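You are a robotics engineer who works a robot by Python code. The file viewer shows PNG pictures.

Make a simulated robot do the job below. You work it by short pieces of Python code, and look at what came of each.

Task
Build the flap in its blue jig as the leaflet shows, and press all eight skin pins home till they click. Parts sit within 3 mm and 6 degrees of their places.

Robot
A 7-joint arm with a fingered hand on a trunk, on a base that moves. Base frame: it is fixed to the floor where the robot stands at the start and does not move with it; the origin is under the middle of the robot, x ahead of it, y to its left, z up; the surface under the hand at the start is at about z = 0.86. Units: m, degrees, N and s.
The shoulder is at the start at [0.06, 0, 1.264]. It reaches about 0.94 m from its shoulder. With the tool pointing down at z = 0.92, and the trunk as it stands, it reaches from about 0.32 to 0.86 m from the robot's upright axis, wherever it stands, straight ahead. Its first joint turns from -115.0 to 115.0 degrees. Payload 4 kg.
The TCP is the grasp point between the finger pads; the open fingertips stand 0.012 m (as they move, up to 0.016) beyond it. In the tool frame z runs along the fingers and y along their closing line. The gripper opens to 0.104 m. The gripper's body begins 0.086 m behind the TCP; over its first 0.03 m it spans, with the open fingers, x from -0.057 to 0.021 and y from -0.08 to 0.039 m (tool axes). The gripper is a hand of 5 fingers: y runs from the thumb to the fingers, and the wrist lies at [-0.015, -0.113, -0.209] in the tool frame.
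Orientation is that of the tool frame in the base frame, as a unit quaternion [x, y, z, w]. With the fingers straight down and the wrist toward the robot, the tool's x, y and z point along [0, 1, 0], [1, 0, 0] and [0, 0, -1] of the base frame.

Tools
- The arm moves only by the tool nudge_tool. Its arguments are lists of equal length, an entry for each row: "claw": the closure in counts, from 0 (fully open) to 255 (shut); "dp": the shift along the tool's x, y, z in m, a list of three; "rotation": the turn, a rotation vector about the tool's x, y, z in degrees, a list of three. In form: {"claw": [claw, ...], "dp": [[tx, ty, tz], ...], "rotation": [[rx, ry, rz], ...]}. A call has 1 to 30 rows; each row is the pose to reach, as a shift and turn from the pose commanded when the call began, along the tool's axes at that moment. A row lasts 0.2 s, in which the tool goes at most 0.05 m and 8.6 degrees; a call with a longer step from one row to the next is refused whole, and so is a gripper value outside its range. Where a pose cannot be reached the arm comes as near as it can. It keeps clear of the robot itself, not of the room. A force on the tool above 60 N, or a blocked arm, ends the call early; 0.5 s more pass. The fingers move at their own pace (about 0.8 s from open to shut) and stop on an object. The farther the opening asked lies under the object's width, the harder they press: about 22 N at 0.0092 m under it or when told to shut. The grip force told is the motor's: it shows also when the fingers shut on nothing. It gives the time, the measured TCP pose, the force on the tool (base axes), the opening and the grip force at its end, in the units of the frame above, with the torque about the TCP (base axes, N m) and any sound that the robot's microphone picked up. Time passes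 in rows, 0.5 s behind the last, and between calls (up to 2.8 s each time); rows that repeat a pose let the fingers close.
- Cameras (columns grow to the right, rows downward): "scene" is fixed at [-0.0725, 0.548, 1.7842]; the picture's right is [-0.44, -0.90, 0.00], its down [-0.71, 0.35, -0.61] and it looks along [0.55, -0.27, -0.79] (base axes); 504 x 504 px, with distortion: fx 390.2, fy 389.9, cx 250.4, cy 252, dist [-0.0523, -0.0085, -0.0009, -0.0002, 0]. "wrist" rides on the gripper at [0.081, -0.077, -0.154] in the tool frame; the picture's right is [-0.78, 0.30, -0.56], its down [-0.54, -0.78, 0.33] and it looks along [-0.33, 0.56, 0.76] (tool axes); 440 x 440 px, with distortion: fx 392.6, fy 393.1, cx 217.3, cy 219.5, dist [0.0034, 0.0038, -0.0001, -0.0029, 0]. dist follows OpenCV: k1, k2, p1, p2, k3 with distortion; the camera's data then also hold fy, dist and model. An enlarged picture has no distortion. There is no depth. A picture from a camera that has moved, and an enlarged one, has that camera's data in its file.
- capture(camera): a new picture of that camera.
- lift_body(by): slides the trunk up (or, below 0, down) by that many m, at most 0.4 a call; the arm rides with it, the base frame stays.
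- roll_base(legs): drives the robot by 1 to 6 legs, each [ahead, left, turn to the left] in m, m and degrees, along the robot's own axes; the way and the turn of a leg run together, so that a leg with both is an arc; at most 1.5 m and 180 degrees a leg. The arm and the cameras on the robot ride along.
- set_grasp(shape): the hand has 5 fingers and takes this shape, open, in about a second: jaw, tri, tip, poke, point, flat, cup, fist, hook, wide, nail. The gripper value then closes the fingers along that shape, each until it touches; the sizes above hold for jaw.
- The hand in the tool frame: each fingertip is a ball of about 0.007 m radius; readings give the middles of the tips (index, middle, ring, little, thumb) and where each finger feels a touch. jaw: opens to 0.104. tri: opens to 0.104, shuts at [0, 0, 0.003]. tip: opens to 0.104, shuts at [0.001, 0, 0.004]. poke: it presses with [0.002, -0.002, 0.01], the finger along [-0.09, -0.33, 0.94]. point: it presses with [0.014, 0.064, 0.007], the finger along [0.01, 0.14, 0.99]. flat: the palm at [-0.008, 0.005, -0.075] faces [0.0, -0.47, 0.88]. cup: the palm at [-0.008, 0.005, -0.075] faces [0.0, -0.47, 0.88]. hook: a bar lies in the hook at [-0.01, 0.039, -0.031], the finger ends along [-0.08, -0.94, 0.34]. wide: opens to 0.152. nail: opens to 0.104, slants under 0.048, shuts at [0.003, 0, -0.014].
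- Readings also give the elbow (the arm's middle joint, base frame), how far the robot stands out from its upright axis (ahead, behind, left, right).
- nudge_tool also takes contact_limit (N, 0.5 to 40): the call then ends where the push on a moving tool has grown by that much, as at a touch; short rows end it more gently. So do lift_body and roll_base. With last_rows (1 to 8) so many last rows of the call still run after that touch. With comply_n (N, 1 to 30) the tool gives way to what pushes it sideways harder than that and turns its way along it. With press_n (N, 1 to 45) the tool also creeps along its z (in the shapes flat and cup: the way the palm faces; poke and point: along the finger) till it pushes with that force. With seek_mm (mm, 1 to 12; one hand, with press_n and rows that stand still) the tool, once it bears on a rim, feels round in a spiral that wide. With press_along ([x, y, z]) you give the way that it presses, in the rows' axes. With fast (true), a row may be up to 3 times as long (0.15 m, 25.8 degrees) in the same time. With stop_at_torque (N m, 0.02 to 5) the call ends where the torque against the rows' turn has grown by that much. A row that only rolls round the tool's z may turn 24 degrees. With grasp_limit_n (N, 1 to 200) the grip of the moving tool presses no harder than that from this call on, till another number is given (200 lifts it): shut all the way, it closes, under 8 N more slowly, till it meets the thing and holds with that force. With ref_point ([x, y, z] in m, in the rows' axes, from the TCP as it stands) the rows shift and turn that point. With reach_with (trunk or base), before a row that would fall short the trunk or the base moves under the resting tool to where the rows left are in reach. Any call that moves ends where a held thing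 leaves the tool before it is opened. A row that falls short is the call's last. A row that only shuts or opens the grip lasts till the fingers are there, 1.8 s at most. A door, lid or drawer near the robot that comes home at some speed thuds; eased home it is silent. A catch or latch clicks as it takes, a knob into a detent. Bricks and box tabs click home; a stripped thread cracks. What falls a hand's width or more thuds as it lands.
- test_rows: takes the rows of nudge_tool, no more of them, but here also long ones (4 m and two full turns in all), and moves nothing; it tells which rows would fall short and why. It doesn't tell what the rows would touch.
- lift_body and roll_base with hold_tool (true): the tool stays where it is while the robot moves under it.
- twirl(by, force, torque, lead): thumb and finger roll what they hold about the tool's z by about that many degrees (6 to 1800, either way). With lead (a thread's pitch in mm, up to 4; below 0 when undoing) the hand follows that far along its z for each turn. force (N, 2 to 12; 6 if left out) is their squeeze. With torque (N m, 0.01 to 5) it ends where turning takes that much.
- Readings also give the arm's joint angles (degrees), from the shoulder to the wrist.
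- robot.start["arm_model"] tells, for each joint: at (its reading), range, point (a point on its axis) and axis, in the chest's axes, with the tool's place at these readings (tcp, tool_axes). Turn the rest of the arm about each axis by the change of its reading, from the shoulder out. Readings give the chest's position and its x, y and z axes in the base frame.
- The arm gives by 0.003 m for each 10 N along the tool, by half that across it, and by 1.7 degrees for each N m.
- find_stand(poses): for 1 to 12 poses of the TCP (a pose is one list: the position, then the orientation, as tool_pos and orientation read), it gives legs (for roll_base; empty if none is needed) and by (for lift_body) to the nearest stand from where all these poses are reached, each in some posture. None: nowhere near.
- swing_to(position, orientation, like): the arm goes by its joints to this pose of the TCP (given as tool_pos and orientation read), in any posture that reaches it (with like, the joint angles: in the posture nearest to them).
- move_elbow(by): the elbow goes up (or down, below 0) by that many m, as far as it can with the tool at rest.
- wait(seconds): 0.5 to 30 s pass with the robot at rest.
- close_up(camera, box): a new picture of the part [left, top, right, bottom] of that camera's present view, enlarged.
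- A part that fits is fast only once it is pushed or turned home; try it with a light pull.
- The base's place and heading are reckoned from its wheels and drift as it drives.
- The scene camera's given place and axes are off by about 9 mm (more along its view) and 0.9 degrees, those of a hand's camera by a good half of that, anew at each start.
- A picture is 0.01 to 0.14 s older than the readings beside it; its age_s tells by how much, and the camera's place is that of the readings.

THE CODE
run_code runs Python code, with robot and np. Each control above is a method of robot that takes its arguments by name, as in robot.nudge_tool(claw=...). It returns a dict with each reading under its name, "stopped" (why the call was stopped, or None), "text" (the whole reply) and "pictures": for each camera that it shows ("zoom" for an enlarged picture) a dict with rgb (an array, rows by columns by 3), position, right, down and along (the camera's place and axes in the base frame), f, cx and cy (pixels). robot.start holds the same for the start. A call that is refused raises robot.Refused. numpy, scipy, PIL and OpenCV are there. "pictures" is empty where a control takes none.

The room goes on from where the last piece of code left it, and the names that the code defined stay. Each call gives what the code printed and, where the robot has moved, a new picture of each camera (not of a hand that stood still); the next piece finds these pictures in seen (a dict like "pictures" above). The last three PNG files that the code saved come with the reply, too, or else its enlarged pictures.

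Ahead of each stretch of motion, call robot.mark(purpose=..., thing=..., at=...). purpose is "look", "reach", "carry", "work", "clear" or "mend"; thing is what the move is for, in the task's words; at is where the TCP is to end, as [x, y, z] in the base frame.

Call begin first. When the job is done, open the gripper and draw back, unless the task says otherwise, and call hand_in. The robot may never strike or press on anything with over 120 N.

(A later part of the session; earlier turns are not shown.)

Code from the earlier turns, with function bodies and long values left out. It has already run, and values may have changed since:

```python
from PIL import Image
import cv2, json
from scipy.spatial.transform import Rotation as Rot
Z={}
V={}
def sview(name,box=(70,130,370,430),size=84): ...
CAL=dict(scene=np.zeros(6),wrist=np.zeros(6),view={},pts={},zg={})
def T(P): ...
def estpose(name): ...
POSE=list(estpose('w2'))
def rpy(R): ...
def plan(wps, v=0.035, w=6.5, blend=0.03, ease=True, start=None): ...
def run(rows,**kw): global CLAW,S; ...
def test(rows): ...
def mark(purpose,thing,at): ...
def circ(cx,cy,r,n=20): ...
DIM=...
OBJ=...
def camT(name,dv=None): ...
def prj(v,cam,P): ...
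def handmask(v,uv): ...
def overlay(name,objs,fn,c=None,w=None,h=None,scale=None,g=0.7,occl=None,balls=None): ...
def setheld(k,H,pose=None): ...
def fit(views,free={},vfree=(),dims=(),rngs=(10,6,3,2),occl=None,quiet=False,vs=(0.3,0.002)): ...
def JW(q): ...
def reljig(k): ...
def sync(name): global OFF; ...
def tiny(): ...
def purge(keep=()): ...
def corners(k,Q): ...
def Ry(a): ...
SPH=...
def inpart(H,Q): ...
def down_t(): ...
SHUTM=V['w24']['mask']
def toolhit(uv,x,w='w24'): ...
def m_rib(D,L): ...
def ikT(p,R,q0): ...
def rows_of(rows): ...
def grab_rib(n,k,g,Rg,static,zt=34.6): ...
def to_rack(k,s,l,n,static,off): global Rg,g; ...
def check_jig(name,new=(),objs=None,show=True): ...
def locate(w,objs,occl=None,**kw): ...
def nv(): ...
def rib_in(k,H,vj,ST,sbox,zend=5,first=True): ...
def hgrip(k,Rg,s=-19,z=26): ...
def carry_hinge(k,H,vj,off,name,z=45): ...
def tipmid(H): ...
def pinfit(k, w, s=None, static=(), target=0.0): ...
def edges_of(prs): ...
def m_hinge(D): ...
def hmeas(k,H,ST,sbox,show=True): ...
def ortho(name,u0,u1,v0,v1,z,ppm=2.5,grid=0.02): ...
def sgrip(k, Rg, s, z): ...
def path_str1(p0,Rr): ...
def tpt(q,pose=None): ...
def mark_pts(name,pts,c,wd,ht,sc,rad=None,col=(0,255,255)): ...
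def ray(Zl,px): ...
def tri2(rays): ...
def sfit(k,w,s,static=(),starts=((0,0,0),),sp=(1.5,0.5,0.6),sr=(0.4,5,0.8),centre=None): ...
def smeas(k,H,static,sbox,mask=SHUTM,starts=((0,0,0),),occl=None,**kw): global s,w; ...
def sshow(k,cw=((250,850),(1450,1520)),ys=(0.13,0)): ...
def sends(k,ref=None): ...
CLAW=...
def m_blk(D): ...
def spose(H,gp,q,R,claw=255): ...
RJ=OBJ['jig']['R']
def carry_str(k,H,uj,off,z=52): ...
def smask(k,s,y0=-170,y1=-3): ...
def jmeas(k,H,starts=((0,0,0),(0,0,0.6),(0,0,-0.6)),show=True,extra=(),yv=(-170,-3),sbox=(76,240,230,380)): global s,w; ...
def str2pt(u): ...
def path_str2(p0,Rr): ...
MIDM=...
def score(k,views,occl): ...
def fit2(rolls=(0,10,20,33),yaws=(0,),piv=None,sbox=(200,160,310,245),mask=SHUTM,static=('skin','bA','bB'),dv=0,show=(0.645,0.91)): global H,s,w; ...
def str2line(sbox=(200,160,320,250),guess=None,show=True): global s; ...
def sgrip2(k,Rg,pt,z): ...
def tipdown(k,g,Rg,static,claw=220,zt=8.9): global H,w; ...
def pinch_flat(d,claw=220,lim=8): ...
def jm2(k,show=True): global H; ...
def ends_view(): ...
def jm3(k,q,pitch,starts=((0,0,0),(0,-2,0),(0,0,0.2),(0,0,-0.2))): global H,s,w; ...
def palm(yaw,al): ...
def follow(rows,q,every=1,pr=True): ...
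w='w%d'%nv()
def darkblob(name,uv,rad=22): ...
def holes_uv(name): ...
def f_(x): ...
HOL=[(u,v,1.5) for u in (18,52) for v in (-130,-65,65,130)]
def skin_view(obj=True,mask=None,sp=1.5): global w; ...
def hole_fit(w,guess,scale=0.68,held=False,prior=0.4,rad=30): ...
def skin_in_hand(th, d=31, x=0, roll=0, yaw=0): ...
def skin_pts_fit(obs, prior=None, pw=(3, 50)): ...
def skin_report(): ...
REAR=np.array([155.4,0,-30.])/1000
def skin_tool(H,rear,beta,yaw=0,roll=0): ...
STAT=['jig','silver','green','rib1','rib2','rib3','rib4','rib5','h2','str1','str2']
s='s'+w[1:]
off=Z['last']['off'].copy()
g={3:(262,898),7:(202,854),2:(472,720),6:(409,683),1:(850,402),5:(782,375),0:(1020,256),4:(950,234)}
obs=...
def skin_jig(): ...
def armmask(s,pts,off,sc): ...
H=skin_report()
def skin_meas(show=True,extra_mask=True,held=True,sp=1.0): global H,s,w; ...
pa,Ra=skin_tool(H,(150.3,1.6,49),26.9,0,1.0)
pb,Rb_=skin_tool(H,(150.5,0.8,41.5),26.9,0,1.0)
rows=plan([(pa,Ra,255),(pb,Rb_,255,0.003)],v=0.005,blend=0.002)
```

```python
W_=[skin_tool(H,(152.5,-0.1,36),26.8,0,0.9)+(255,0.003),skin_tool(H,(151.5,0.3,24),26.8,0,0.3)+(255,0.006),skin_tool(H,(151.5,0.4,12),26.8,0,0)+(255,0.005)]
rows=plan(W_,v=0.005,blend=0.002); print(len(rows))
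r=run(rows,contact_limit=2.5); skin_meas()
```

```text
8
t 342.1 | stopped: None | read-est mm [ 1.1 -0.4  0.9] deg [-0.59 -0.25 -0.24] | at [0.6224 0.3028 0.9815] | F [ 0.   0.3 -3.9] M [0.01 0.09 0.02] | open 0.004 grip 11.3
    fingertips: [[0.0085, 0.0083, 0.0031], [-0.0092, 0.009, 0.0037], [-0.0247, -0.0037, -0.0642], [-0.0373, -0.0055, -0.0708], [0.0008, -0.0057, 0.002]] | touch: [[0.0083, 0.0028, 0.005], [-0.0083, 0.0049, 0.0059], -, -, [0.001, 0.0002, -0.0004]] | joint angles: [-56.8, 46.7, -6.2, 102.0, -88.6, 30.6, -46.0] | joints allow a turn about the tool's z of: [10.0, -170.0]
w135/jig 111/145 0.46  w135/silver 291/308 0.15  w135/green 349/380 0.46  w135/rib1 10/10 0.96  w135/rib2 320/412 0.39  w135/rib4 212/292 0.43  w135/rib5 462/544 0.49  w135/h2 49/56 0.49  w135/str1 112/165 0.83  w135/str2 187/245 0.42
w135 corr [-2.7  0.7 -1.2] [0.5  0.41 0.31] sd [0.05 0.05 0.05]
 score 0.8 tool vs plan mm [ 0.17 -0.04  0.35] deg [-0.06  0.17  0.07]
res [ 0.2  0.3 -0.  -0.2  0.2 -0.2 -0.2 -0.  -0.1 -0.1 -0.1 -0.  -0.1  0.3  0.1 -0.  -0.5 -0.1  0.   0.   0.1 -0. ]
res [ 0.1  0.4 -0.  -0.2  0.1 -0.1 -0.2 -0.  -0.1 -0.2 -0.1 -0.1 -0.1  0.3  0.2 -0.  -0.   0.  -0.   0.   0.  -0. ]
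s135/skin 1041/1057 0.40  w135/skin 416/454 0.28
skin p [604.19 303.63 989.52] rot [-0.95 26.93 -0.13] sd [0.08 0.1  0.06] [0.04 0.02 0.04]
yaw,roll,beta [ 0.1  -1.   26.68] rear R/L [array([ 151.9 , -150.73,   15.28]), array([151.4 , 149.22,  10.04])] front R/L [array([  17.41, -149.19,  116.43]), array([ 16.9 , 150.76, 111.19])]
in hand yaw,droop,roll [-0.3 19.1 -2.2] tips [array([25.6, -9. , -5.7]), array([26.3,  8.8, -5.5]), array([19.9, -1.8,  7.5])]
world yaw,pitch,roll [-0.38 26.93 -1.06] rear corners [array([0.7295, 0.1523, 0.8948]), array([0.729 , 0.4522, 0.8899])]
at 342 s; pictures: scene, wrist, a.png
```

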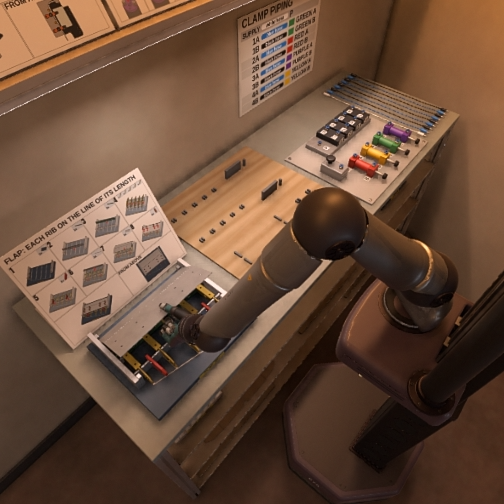

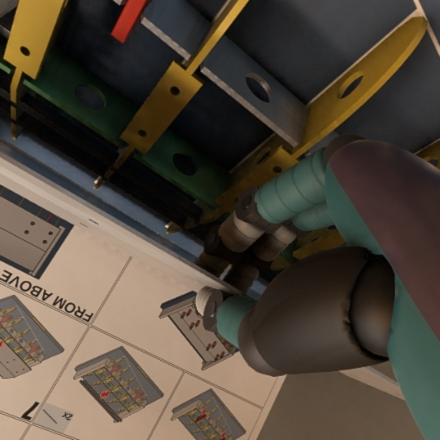

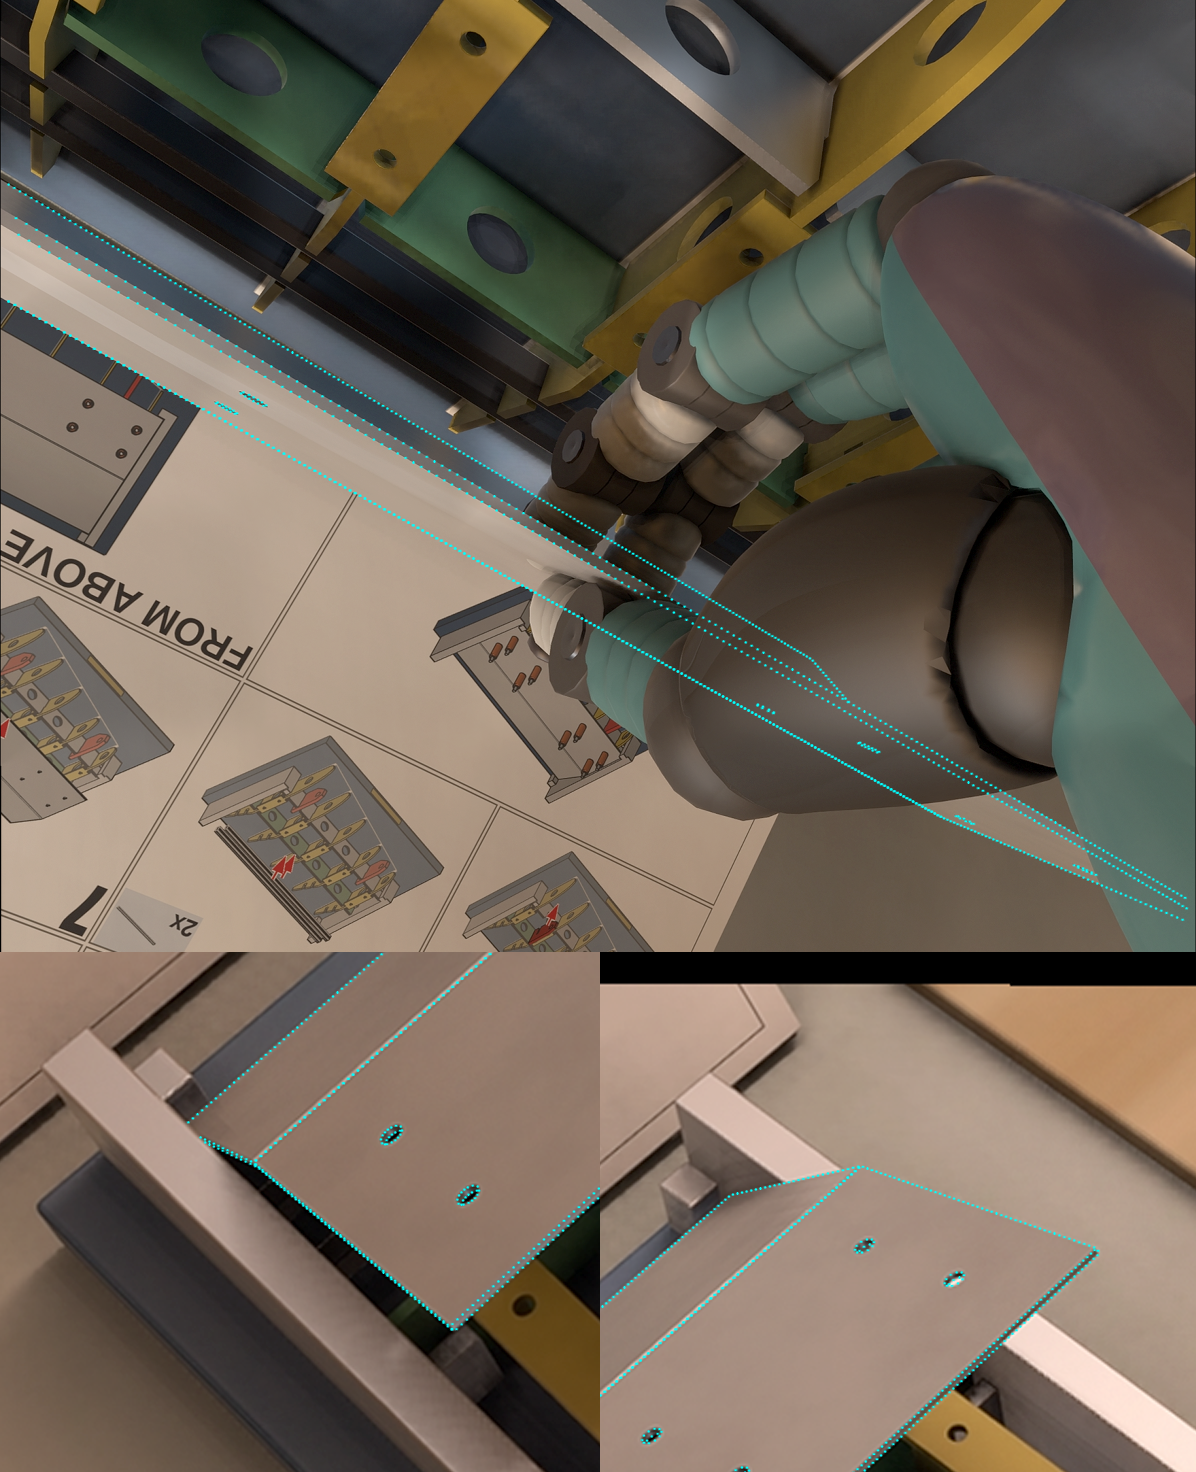

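```python
p0,Rt=POSE[0].copy(),POSE[1].copy()
D=[(0.8,0.4,-2),(1.6,0.7,-4.5),(2.0,0.8,-7),(1.6,0.8,-8.5)]
r=run([(p0+RJ@np.array(d)/1000,Rt,255) for d in D]+[(p0+RJ@np.array(D[-1])/1000,Rt,255)])
skin_meas()
```

```text
t 343.5 | stopped: None | read-est mm [ 0.5 -0.7  0.5] deg [-0.56 -0.54 -0.33] | at [0.6241 0.3036 0.9733] | F [-0.2 -0.  -3.1] M [-0.01  0.05 -0.01] | open 0.004 grip 11.0
    fingertips: [[0.0085, 0.0083, 0.0031], [-0.0097, 0.0081, 0.0029], [-0.0247, -0.0037, -0.0642], [-0.0373, -0.0055, -0.0708], [0.0008, -0.0057, 0.002]] | touch: [[0.0083, 0.0023, 0.0048], [-0.0095, 0.0043, 0.0054], -, -, [0.0008, 0.001, -0.0015]] | joint angles: [-56.9, 48.0, -6.5, 101.5, -89.8, 30.4, -44.3] | joints allow a turn about the tool's z of: [10.0, -170.0]
w136/jig 105/133 0.41  w136/silver 304/323 0.19  w136/green 343/376 0.55  w136/rib1 6/6 1.03  w136/rib2 329/422 0.41  w136/rib4 194/275 0.51  w136/rib5 432/492 0.51  w136/h2 55/63 0.50  w136/str1 113/160 0.91  w136/str2 198/238 0.27
w136 corr [-3.1  0.8 -0.7] [0.56 0.4  0.32] sd [0.04 0.04 0.05]
 score 0.81 tool vs plan mm [-0.41 -0.18  0.7 ] deg [ 0.02 -0.05 -0.02]
res [ 0.5  0.  -0.1 -0.2 -0.1  0.  -0.  -0.1 -0.3 -0.1 -0.   0.  -0.   0.3  0.   0.1  0.3 -0.2 -0.2  0.1 -0.1 -0.2]
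res [ 0.4  0.1 -0.1 -0.1 -0.1  0.   0.  -0.2 -0.2 -0.2 -0.1  0.1 -0.   0.2  0.1 -0.   0.  -0.   0.   0.  -0.  -0.1]
s136/skin 1014/1048 0.41  w136/skin 462/470 0.27
skin p [605.19 304.1  981.51] rot [-0.13 26.29 -0.45] sd [0.08 0.1  0.06] [0.04 0.02 0.04]
yaw,roll,beta [-0.4  -0.28 26.04] rear R/L [array([ 152.71, -150.15,    6.79]), array([154.8 , 149.84,   5.34])] front R/L [array([  17.1 , -148.72,  106.43]), array([ 19.18, 151.27, 104.98])]
in hand yaw,droop,roll [-0.4 18.6 -1.3] tips [array([25.6, -8.8, -5.6]), array([25.2,  9.4, -5.1]), array([20. , -1.4,  7.5])]
world yaw,pitch,roll [-0.51 26.29 -0.25] rear corners [array([0.7303, 0.1529, 0.8863]), array([0.7324, 0.4528, 0.8852])]
at 343 s; pictures: scene, wrist, a.png
```

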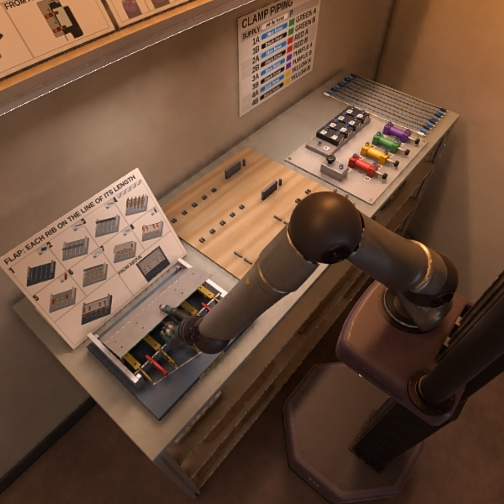

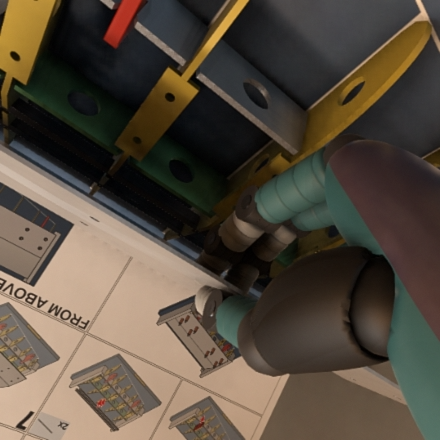

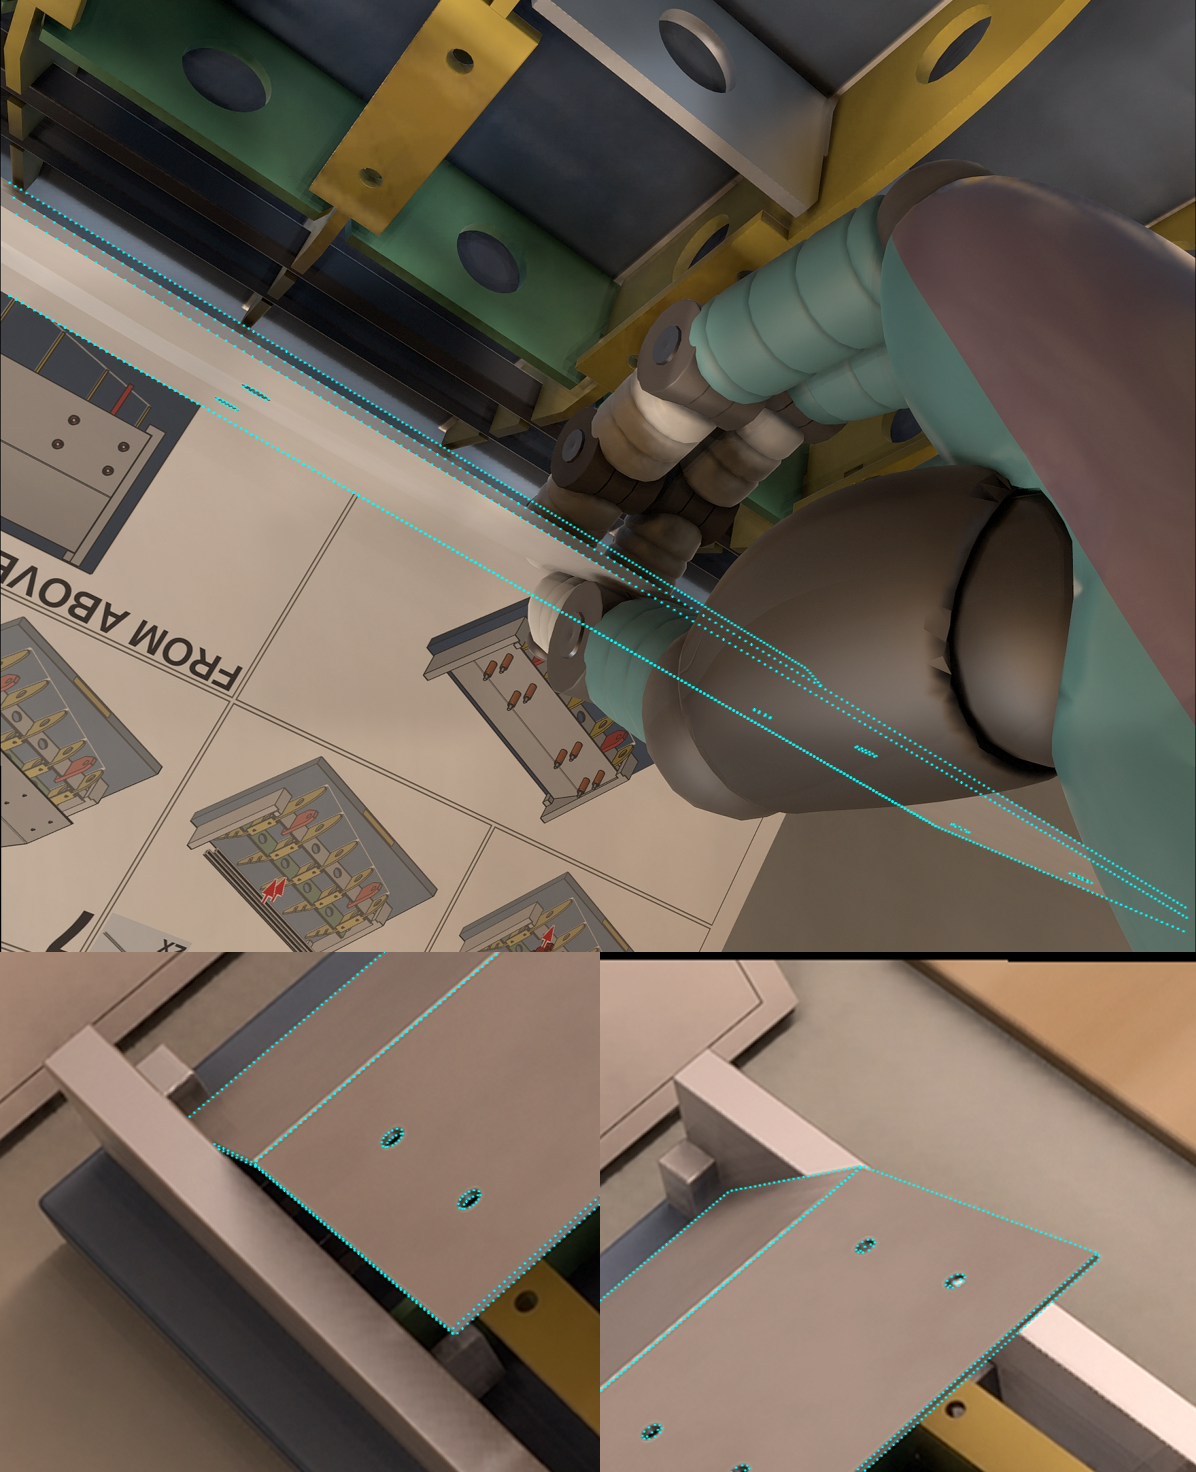

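```python
TIPC=np.array([-0.0002,0.0148,0.0042])
def under(xl,beta,al,rear=(155,0.3,5.7),dv=0):
    Rk=RJ@Ry(beta); pk=JW(rear)-Rk@REAR; c=pk+Rk@np.array([xl,dv,-6.8])/1000; Rt=RJ@palm(0,al)
    return c-Rt@TIPC,Rt
def jigc(p): return (RJ.T@(p-OBJ['jig']['p'])*1000).round(1)
print('now TCP',jigc(POSE[0]),rpy(RJ.T@POSE[1]@palm(0,0).T))
KF=[(25,23.3,8),(14,21.5,18),(4,17,32),(-2,11.5,42)]
for xl,be,al in KF:
    p,R=under(xl,be,al); print(xl,be,al,'TCP',jigc(p),'tip',jigc(p+R@TIPC),'midDIP',jigc(p+R@np.array([-0.009,0.0325,-0.0045])),'midPIP',jigc(p+R@np.array([-0.008,0.0415,-0.0315])),'MCP',jigc(p+R@np.array([-0.008,0.028,-0.078])))
```

```text
now TCP [45.9  0.5 93.8] [ 1.0192  7.4711 -0.524 ]
25 23.3 8 TCP [42.3  0.1 93.8] tip [44.4  0.3 78.6] midDIP [33.3  9.1 62.3] midPIP [ 5.3  8.1 57.1] MCP [-38.8   8.1  77. ]
14 21.5 18 TCP [32.5  0.1 94.5] tip [31.9  0.3 79.1] midDIP [18.2  9.1 65. ] midPIP [-10.3   8.1  64.7] MCP [-50.3   8.1  92. ]
4 17 32 TCP [21.3  0.1 86.9] tip [17.   0.3 72.2] midDIP [ 0.2  9.1 61.8] midPIP [-27.4   8.1  68.4] MCP [-59.7   8.1 104.5]
-2 11.5 42 TCP [12.2  0.1 73.6] tip [ 5.4  0.3 59.8] midDIP [-12.9   9.1  52.5] midPIP [-39.    8.1  63.9] MCP [-64.5   8.1 105. ]
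at 343 s; pictures: none, as the robot has not moved
```

```python
p0,Rt=POSE[0].copy(),POSE[1].copy(); pn=p0+RJ@np.array([1.5,-0.6,-0.3])/1000
rows=[(pn,Rt,255),(pn,Rt,240),(pn,Rt,226)]
rows+=plan([under(*k)+(214,) for k in KF],v=0.0055,w=4,blend=0.006,start=rows[-1])
print(len(rows)); test(rows)
r=run(rows)
Rk=RJ@Ry(11.5); OBJ['skin']['R']=Rk; OBJ['skin']['p']=JW((155,0.3,5.7))-Rk@REAR
skin_meas(held=False)
```

```text
15
every row is in reach
fingertips at the last pose, as now bent (base frame): [[0.406, 0.519, 0.947], [0.399, 0.534, 0.946], [0.353, 0.531, 1.001], [0.345, 0.541, 1.004], [0.41, 0.529, 0.957]]
t 347.3 | stopped: None | read-est mm [-0.4 -0.3 -0. ] deg [-0.52 -0.63 -0.32] | at [0.5899 0.303  0.954 ] | F [ 0.6  0.1 -1. ] M [-0.02 -0.   -0.01] | open 0.018 grip 0.0
    fingertips: [[0.01, 0.0155, 0.0034], [-0.0087, 0.0155, 0.0038], [-0.0249, -0.0072, -0.0548], [-0.0359, -0.0081, -0.0616], [-0.0002, -0.0157, 0.0031]] | touch: [[0.0103, 0.0106, 0.0], [-0.009, 0.0111, 0.0004], -, -, -] | joint angles: [-26.9, 47.7, 25.4, 91.0, -40.9, 43.2, -106.7] | joints allow a turn about the tool's z of: [360.0, -130.0]
w137/jig 121/162 0.36  w137/silver 298/306 0.20  w137/rib2 257/271 0.34  w137/rib4 109/110 0.40  w137/rib5 19/69 1.56  w137/h2 179/188 0.40
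w137 corr [-3.4  0.9 -2.7] [ 0.15  0.17 -0.04] sd [0.1  0.06 0.17]
 score 0.79 tool vs plan mm [-0.53  0.01 -1.88] deg [-0.31 -0.46 -0.39]
res [ 0.1 -0.2 -0.1  0.   0.1 -0.1 -0.1  0.2 -0.1 -0.1  0.  -0.   0.1 -0.2]
res [ 0.1 -0.1 -0.1  0.1  0.1 -0.  -0.1  0.1 -0.  -0.  -0.   0.1 -0.  -0.1]
s137/skin 553/748 0.45  w137/skin 581/619 0.21
skin p [586.72 303.33 944.86] rot [-0.4  11.25 -0.2 ] sd [0.06 0.08 0.14] [0.05 0.04 0.03]
yaw,roll,beta [-0.16 -0.47 11.  ] rear R/L [array([ 155.4 , -150.51,    6.64]), array([156.23, 149.47,   4.16])] front R/L [array([  -1.44, -149.57,   67.68]), array([ -0.6 , 150.41,  65.2 ])]
in hand yaw,droop,roll [  0.2 -30.5  -0.3] tips [array([ -3.8, -10.2,  -7.5]), array([-3.3,  8.5, -7.6]), array([11.9, -0.2, 19.6])]
world yaw,pitch,roll [-0.24 11.25 -0.43] rear corners [array([0.733 , 0.1525, 0.8862]), array([0.7338, 0.4525, 0.884 ])]
at 347 s; pictures: scene, wrist, a.png
```

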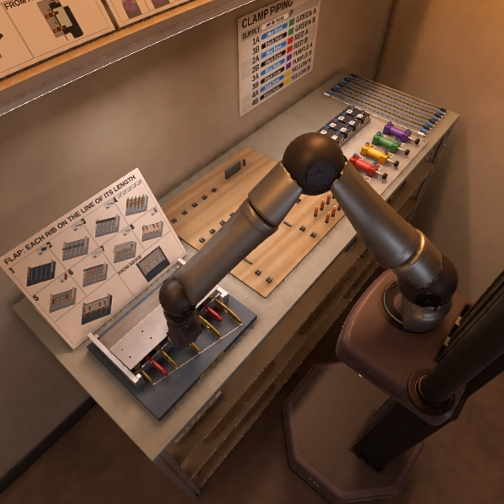

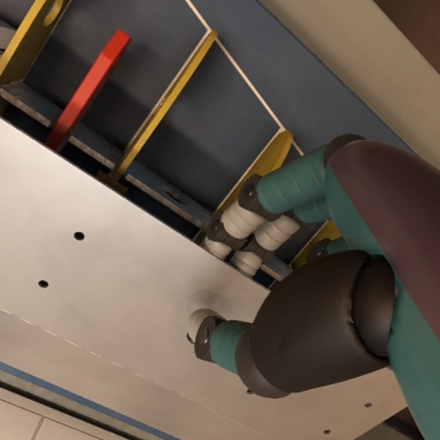

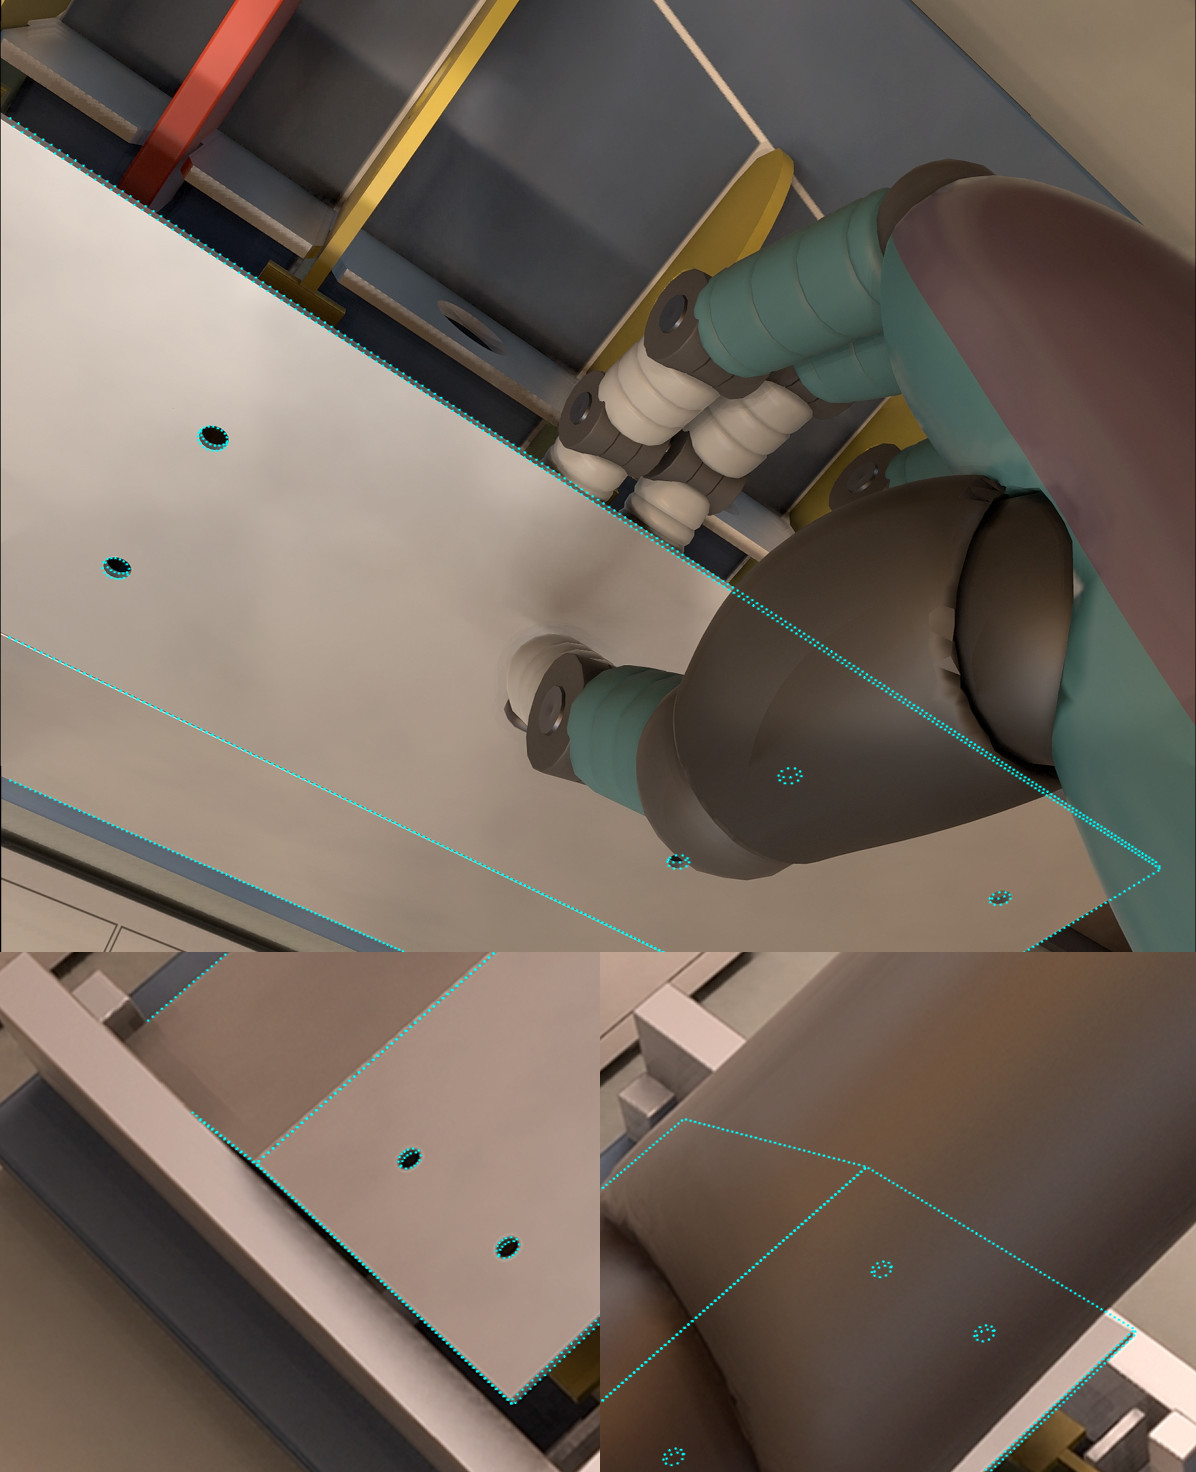

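```python
def tipat(u,z,al,v=0.3): Rt=RJ@palm(0,al); return JW((u,v,z))-Rt@TIPC,Rt
print(jigc(tpt(TIPC)))
pr=OBJ['rib5']['fn'](DIM); print([(np.array(q['poly'])*1000).round(0)[np.array(q['poly'])[:,0]<-0.004].tolist() for q in pr if q['ax']==1])
W_=[tipat(-1.5,50.5,46)+(214,0.0035),tipat(-8,45.5,50)+(214,0.003),tipat(-14,43,52)+(214,0.003),tipat(-21,42.5,53)+(214,0.004),tipat(-30,47,53)+(214,0.007)]
rows=plan(W_,v=0.004,w=3,blend=0.003); print(len(rows))
r=run(rows,contact_limit=6)
OBJ['skin']['R']=RJ.copy(); OBJ['skin']['p']=JW((0.3,0.3,36))
skin_meas(held=False)
```

```text
[ 5.   0.3 57.9]
[[[-61.0, 0.0], [-13.0, 36.0], [-26.0, 35.0], [-38.0, 32.0], [-49.0, 29.0], [-57.0, 24.0], [-63.0, 19.0], [-67.0, 14.0], [-68.0, 9.0]]]
12
t 350.1 | stopped: None | read-est mm [ 0.  -0.2 -0.5] deg [-0.27 -0.38 -0.18] | at [0.557  0.3031 0.9398] | F [ 0.   0.1 -0.3] M [ 0.    0.03 -0.01] | open 0.017 grip 0.1
    fingertips: [[0.0075, 0.0143, 0.004], [-0.0087, 0.0155, 0.0038], [-0.0249, -0.0072, -0.0548], [-0.0359, -0.0081, -0.0616], [-0.0002, -0.0157, 0.0031]] | joint angles: [-21.7, 50.7, 32.1, 89.0, -32.8, 49.9, -114.6] | joints allow a turn about the tool's z of: [360.0, -120.0]
w138/jig 193/243 0.58  w138/rib1 5/6 0.24  w138/rib2 180/199 0.40  w138/rib3 11/13 0.50  w138/rib4 108/108 0.20  w138/rib5 37/50 0.70  w138/h2 143/148 0.46
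w138 corr [-2.7  0.4 -2.6] [0.09 0.17 0.13] sd [0.12 0.06 0.08]
 score 0.86 tool vs plan mm [ 0.47 -0.88 -0.28] deg [-0.12 -0.18 -0.13]
res [-0.  -0.   0.2  0.1 -0.1  0.   0.1  0.1 -0.2 -0.1 -0.1  0.1 -0.   0.2 -0.  -0. ]
res [-0.  -0.1  0.2  0.1 -0.1 -0.   0.1  0.1 -0.1 -0.1 -0.   0.  -0.   0.  -0.  -0.1]
s138/skin 534/621 0.38  w138/skin 296/412 0.28
skin p [578.7  303.49 916.97] rot [-0.39  0.59  0.01] sd [0.05 0.1  0.15] [0.07 0.07 0.03]
yaw,roll,beta [ 0.02 -0.44  0.34] rear R/L [array([ 156.36, -149.68,    6.82]), array([156.27, 150.31,   4.5 ])] front R/L [array([  -9.06, -149.49,   37.79]), array([ -9.16, 150.5 ,  35.47])]
in hand yaw,droop,roll [  0.2 -52.5  -0.5] tips [array([-30.4,  -8.9,  10.4]), array([-31.4,   7.3,   9.9]), array([-7.1, -1.3, 29.4])]
world yaw,pitch,roll [ 0.01  0.59 -0.39] rear corners [array([0.7339, 0.1533, 0.8864]), array([0.7338, 0.4533, 0.8844])]
at 350 s; pictures: scene, wrist, a.png
```

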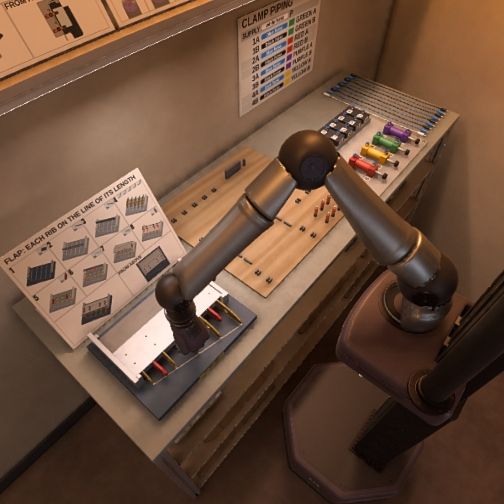

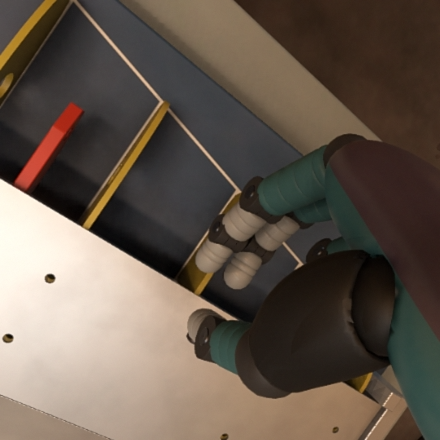

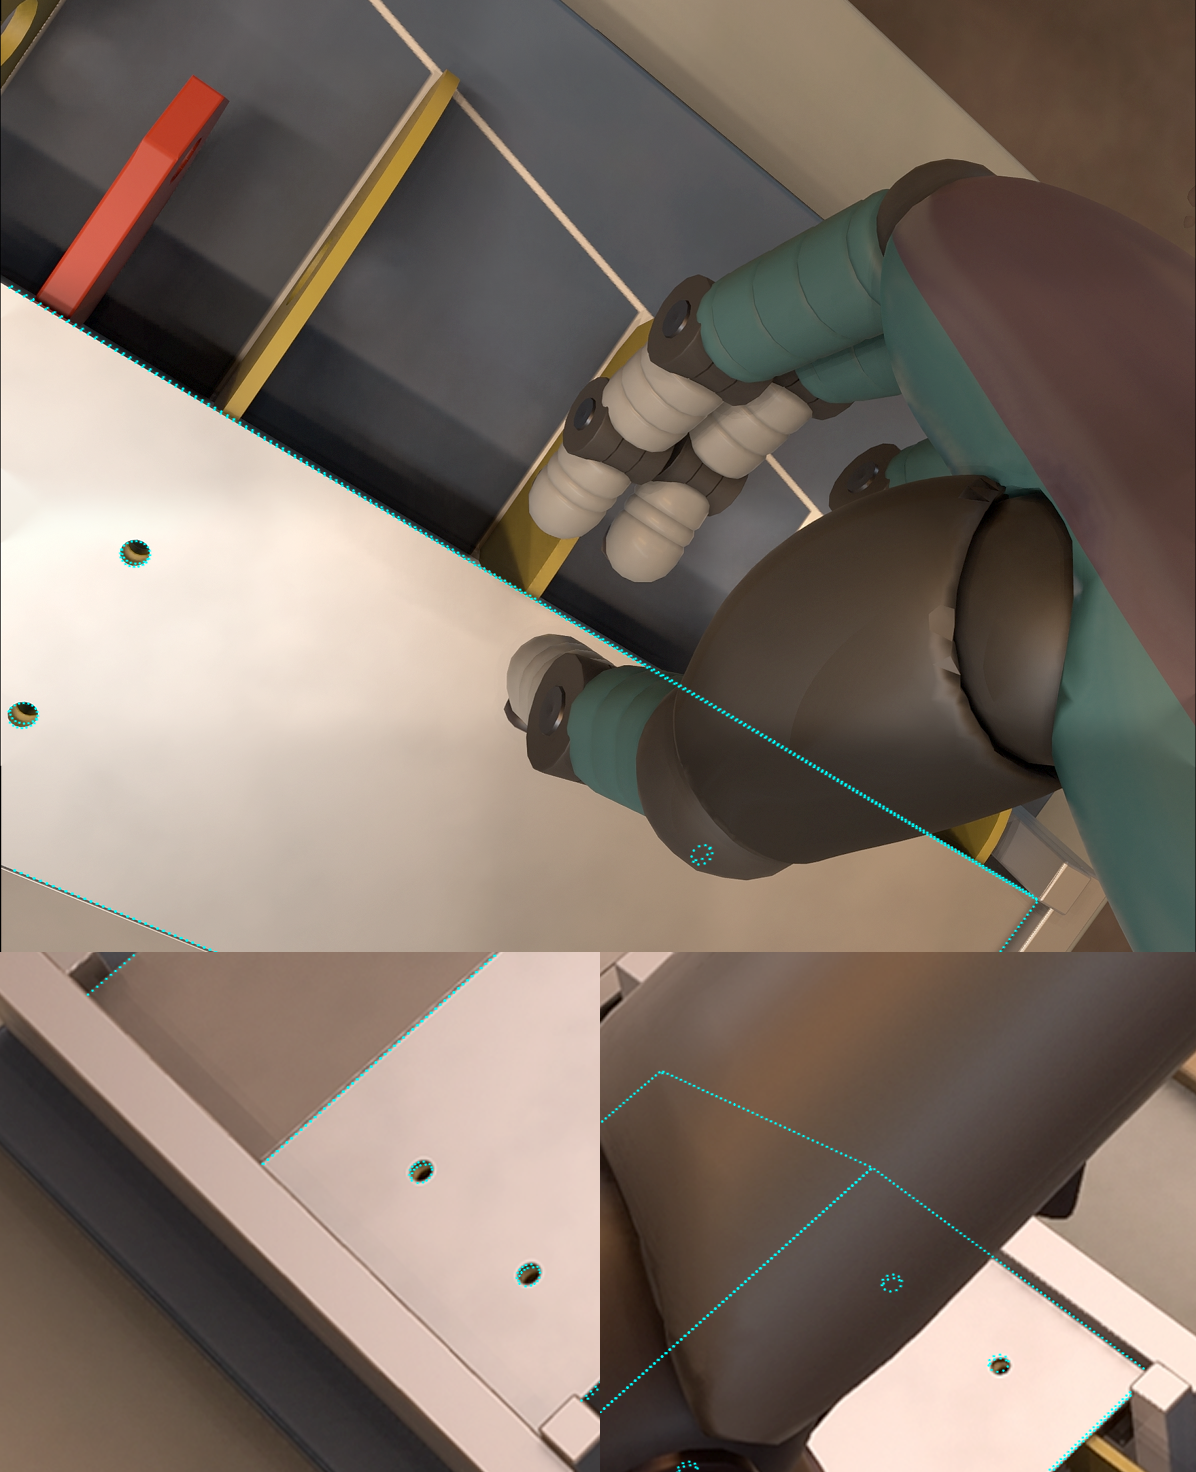

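```python
def hole_tiles(names,ids=range(8),sz=64,ribs=True):
    T_=[]
    for nm in names:
        uv=holes_uv(nm); h_,w_=V[nm]['rgb'].shape[:2]
        for k in ids:
            if not(20<uv[k,0]<w_-20 and 20<uv[k,1]<h_-20) or handmask(V[nm],uv[k:k+1])[0]: continue
            z=sz if nm[0]=='w' else 24
            a=overlay(nm,[],None,uv[k],z,z,256/z,g=0.7)[:256,:256].copy(); b=a.copy(); off=Z['last']['off']
            rb={-130:'rib4',-65:'rib2',65:'rib1',130:'rib3'}[HOL[k][1]]; o=OBJ[rb]; sk=OBJ['skin']
            for ob,c,z_,r_,col in [(sk,HOL[k][:2],1.5,2.4,(0,255,255)),(sk,HOL[k][:2],0,2.4,(0,120,255)),(o,(HOL[k][0],0),36,2.2,(255,0,255))]:
                P=np.c_[circ(c[0],c[1],r_,24),np.full(24,z_)]/1000@ob['R'].T+ob['p']
                for p in prj(V[nm],camT(nm),P)[0]*256/z+off: cv2.circle(b,tuple(np.round(p*16).astype(int).tolist()),16,col,-1,cv2.LINE_AA,4)
            cv2.putText(a,'%s %s'%(nm,HOL[k][:2]),(4,14),0,0.45,(255,0,0),1); T_.append(np.vstack([a,b]))
    return T_
T_=hole_tiles([w,s]); print(len(T_)); 
while len(T_)%5: T_.append(np.zeros_like(T_[0]))
Image.fromarray(np.vstack([np.hstack(T_[i:i+5]) for i in range(0,len(T_),5)])).save('a.png'); reljig('skin')
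```

```text
8
skin rel jig [ 1.09  0.51 36.57] [-0.44  0.34  0.02]
at 350 s; pictures: a.png
```

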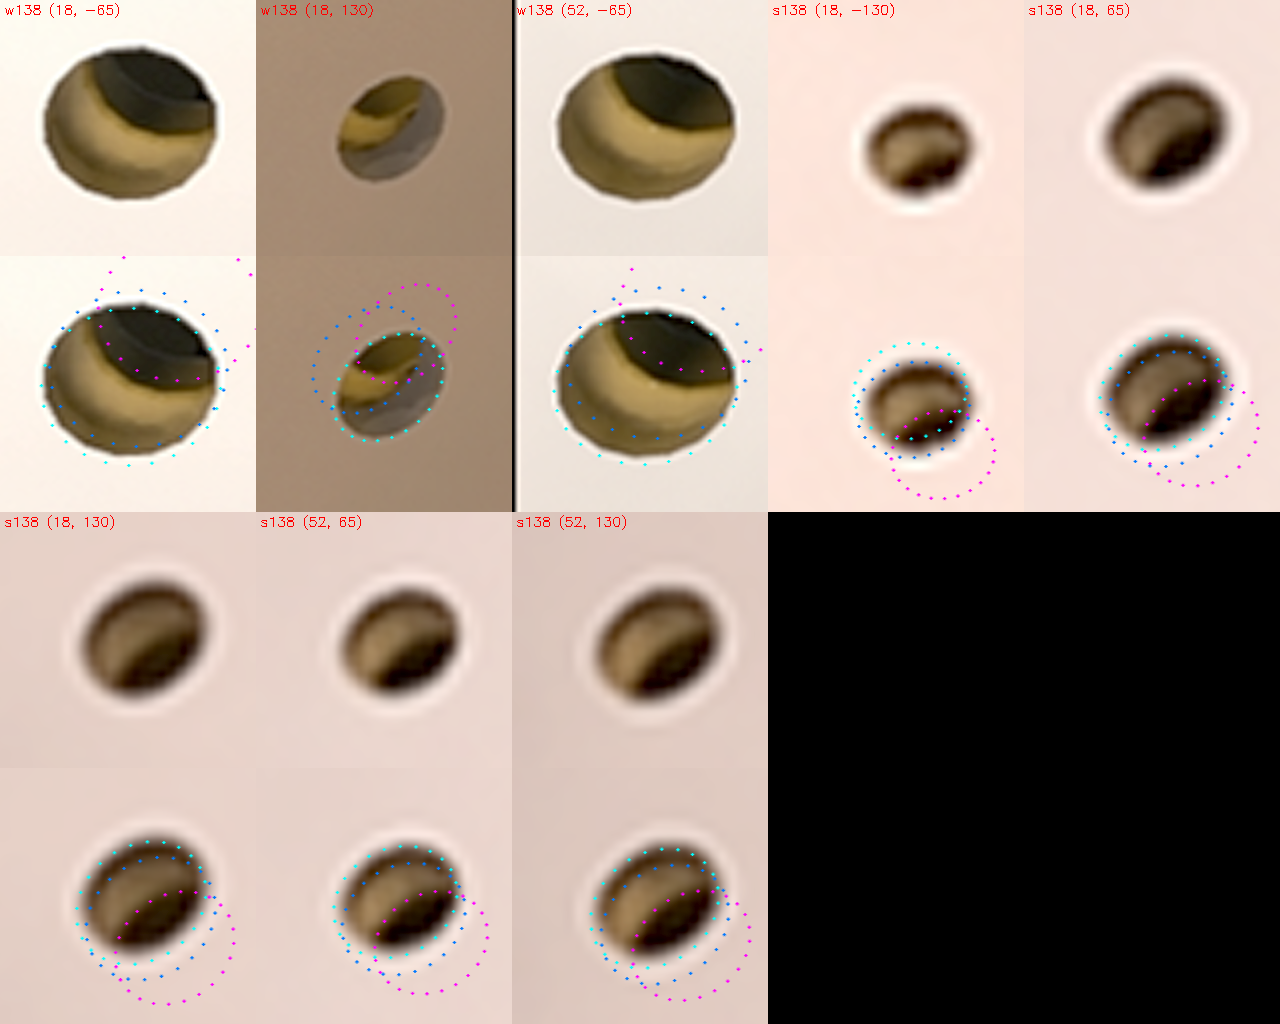

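```python
r=robot.close_up(camera='scene',box=[30,240,130,340]); a=Image.fromarray(r['pictures']['zoom']['rgb']).resize((800,800),Image.LANCZOS)
r=robot.close_up(camera='scene',box=[290,180,360,250]); b=Image.fromarray(r['pictures']['zoom']['rgb']).resize((800,800),Image.LANCZOS)
Image.fromarray(np.hstack([np.array(a),np.array(b)])).save('a.png')
print([k for k in V]); print({k:T(v).round(4).tolist() for k,v in CAL['pts'].items() if k.startswith('p')})
```

```text
['w1', 's0', 'w0', 'w2', 'w3', 'w4', 's4', 'w5', 's5', 'w6', 's6', 'w7', 's7', 'w8', 's8', 'w9', 's9', 'w10', 's10', 'w11', 's11', 'w12', 's12', 'w13', 's13', 'w14', 's14', 'w15', 's15', 's16', 'w16', 'w17', 'w18', 'w19', 's19', 'w20', 'w21', 'w22', 'w23', 'w24', 's24', 'w25', 'w26', 'w27', 'w28', 'w29', 'w30', 'w31', 'w32', 'w33', 'w34', 'w35', 'w36', 'w37', 'w38', 's38', 'w39', 's39', 'w40', 's40', 'w41', 's41', 'w42', 's42', 'w43', 's43', 'w44', 'w45', 'w46', 's46', 'w47', 's47', 'w48', 's48', 'w49', 's49', 'w50', 'w51', 'w52', 'w53', 's53', 'w54', 'w55', 'w56', 's56', 'w57', 's57', 'w58', 's58', 'w59', 's59', 'w60', 'leaf', 'w61', 's61', 'w62', 'w63', 'w64', 's64', 'w65', 's65', 'w66', 's66', 'w67', 's67', 'w68', 'w69', 's69', 'w70', 's70', 'w71', 's71', 'w72', 's72', 'sb', 'w73', 's73', 'sh', 'w74', 'w75', 'w76', 's76', 'w77', 's77', 'w78', 's78', 'w79', 's79', 'w80', 'w81', 's81', 'w82', 's82', 'w83', 's83', 'w84', 's84', 'w85', 'w86', 'w87', 's87', 'w88', 's88', 'w89', 's89', 'w90', 's90', 'w91', 's91', 'w92', 's92', 'w93', 's93', 'w94', 's94', 'w95', 's95', 'w96', 's96', 'w97', 'w98', 's98', 'w99', 's99', 'w100', 's100', 'w101', 'w102', 's102', 's103', 'w104', 'w105', 's105', 'w106', 's106', 's107', 's108', 's109', 'w110', 'w111', 'w112', 's112', 'w113', 's113', 's114', 'w115', 'w116', 'w117', 's117',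 'w118', 's118', 'w119', 's119', 'w120', 's120', 'w121', 's121', 'w122', 's122', 'w123', 's123', 'w124', 's124', 'w125', 's125', 'w126', 's126', 'sx', 'w127', 's127', 'w128', 's128', 's129', 'w129', 'sk', 'w130', 'sp', 'w131', 'w132', 'w133', 's133', 'w134', 's134', 'w135', 's135', 'w136', 's136', 'w137', 's137', 'w138', 's138']
{'p1': [0.563, -0.2994, 0.9126], 'p2': [0.563, -0.3374, 0.9127], 'p3': [0.563, -0.3755, 0.9127], 'p4': [0.5631, -0.4137, 0.9127], 'p5': [0.518, -0.2995, 0.9127], 'p6': [0.518, -0.3375, 0.9127], 'p7': [0.5181, -0.3756, 0.9127], 'p8': [0.5181, -0.4137, 0.9127]}
at 350 s; pictures: a.png
```

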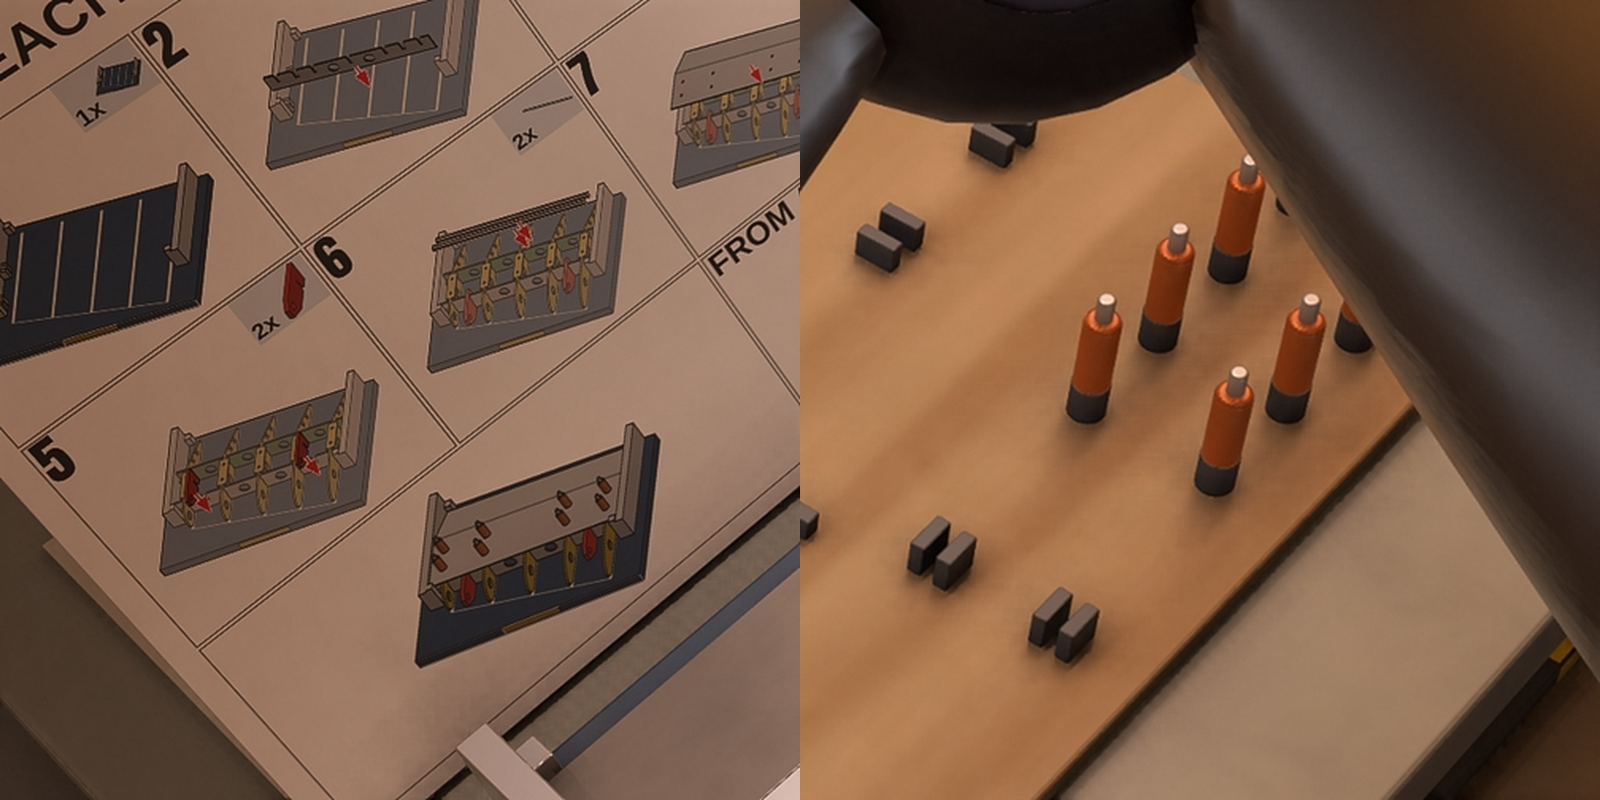

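```python
r=robot.close_up(camera='scene',box=[110,195,180,265]); a=Image.fromarray(r['pictures']['zoom']['rgb']).resize((900,900),Image.LANCZOS); a.save('a.png')
print([k for k in V if 'rgb' in V[k] and V[k]['rgb'] is not None and V[k]['rgb'].size>100])
import glob; print(sorted([f for f in glob.glob('*.png') if 'zoom' not in f])[:60]); print(len(glob.glob('*')))
```

```text
['w1', 's0', 'w0', 'w2', 'w3', 'w4', 's4', 'w5', 's5', 'w6', 's6', 'w7', 's7', 'w8', 's8', 'w9', 's9', 'w10', 's10', 'w11', 's11', 'w12', 's12', 'w13', 's13', 'w14', 's14', 'w15', 's15', 's16', 'w16', 'w17', 'w18', 'w19', 's19', 'w20', 'w21', 'w22', 'w23', 'w24', 's24', 'w25', 'w26', 'w27', 'w28', 'w29', 'w30', 'w31', 'w32', 'w33', 'w34', 'w35', 'w36', 'w37', 'w38', 's38', 'w39', 's39', 'w40', 's40', 'w41', 's41', 'w42', 's42', 'w43', 's43', 'w44', 'w45', 'w46', 's46', 'w47', 's47', 'w48', 's48', 'w49', 's49', 'w50', 'w51', 'w52', 'w53', 's53', 'w54', 'w55', 'w56', 's56', 'w57', 's57', 'w58', 's58', 'w59', 's59', 'w60', 'leaf', 'w61', 's61', 'w62', 'w63', 'w64', 's64', 'w65', 's65', 'w66', 's66', 'w67', 's67', 'w68', 'w69', 's69', 'w70', 's70', 'w71', 's71', 'w72', 's72', 'sb', 'w73', 's73', 'sh', 'w74', 'w75', 'w76', 's76', 'w77', 's77', 'w78', 's78', 'w79', 's79', 'w80', 'w81', 's81', 'w82', 's82', 'w83', 's83', 'w84', 's84', 'w85', 'w86', 'w87', 's87', 'w88', 's88', 'w89', 's89', 'w90', 's90', 'w91', 's91', 'w92', 's92', 'w93', 's93', 'w94', 's94', 'w95', 's95', 'w96', 's96', 'w97', 'w98', 's98', 'w99', 's99', 'w100', 's100', 'w101', 'w102', 's102', 's103', 'w104', 'w105', 's105', 'w106', 's106', 's107', 's108', 's109', 'w110', 'w111', 'w112', 's112', 'w113', 's113', 's114', 'w115', 'w116', 'w117', 's117', 'w118', 's118', 'w119', 's119', 'w120', 's120', 'w121', 's121', 'w122', 's122', 'w123', 's123',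 'w124', 's124', 'w125', 's125', 'w126', 's126', 'sx', 'w127', 's127', 'w128', 's128', 's129', 'w129', 'sk', 'w130', 'sp', 'w131', 'w132', 'w133', 's133', 'w134', 's134', 'w135', 's135', 'w136', 's136', 'w137', 's137', 'w138', 's138']
['a.png', 'b.png', 'c.png']
6
at 350 s; pictures: a.png
```

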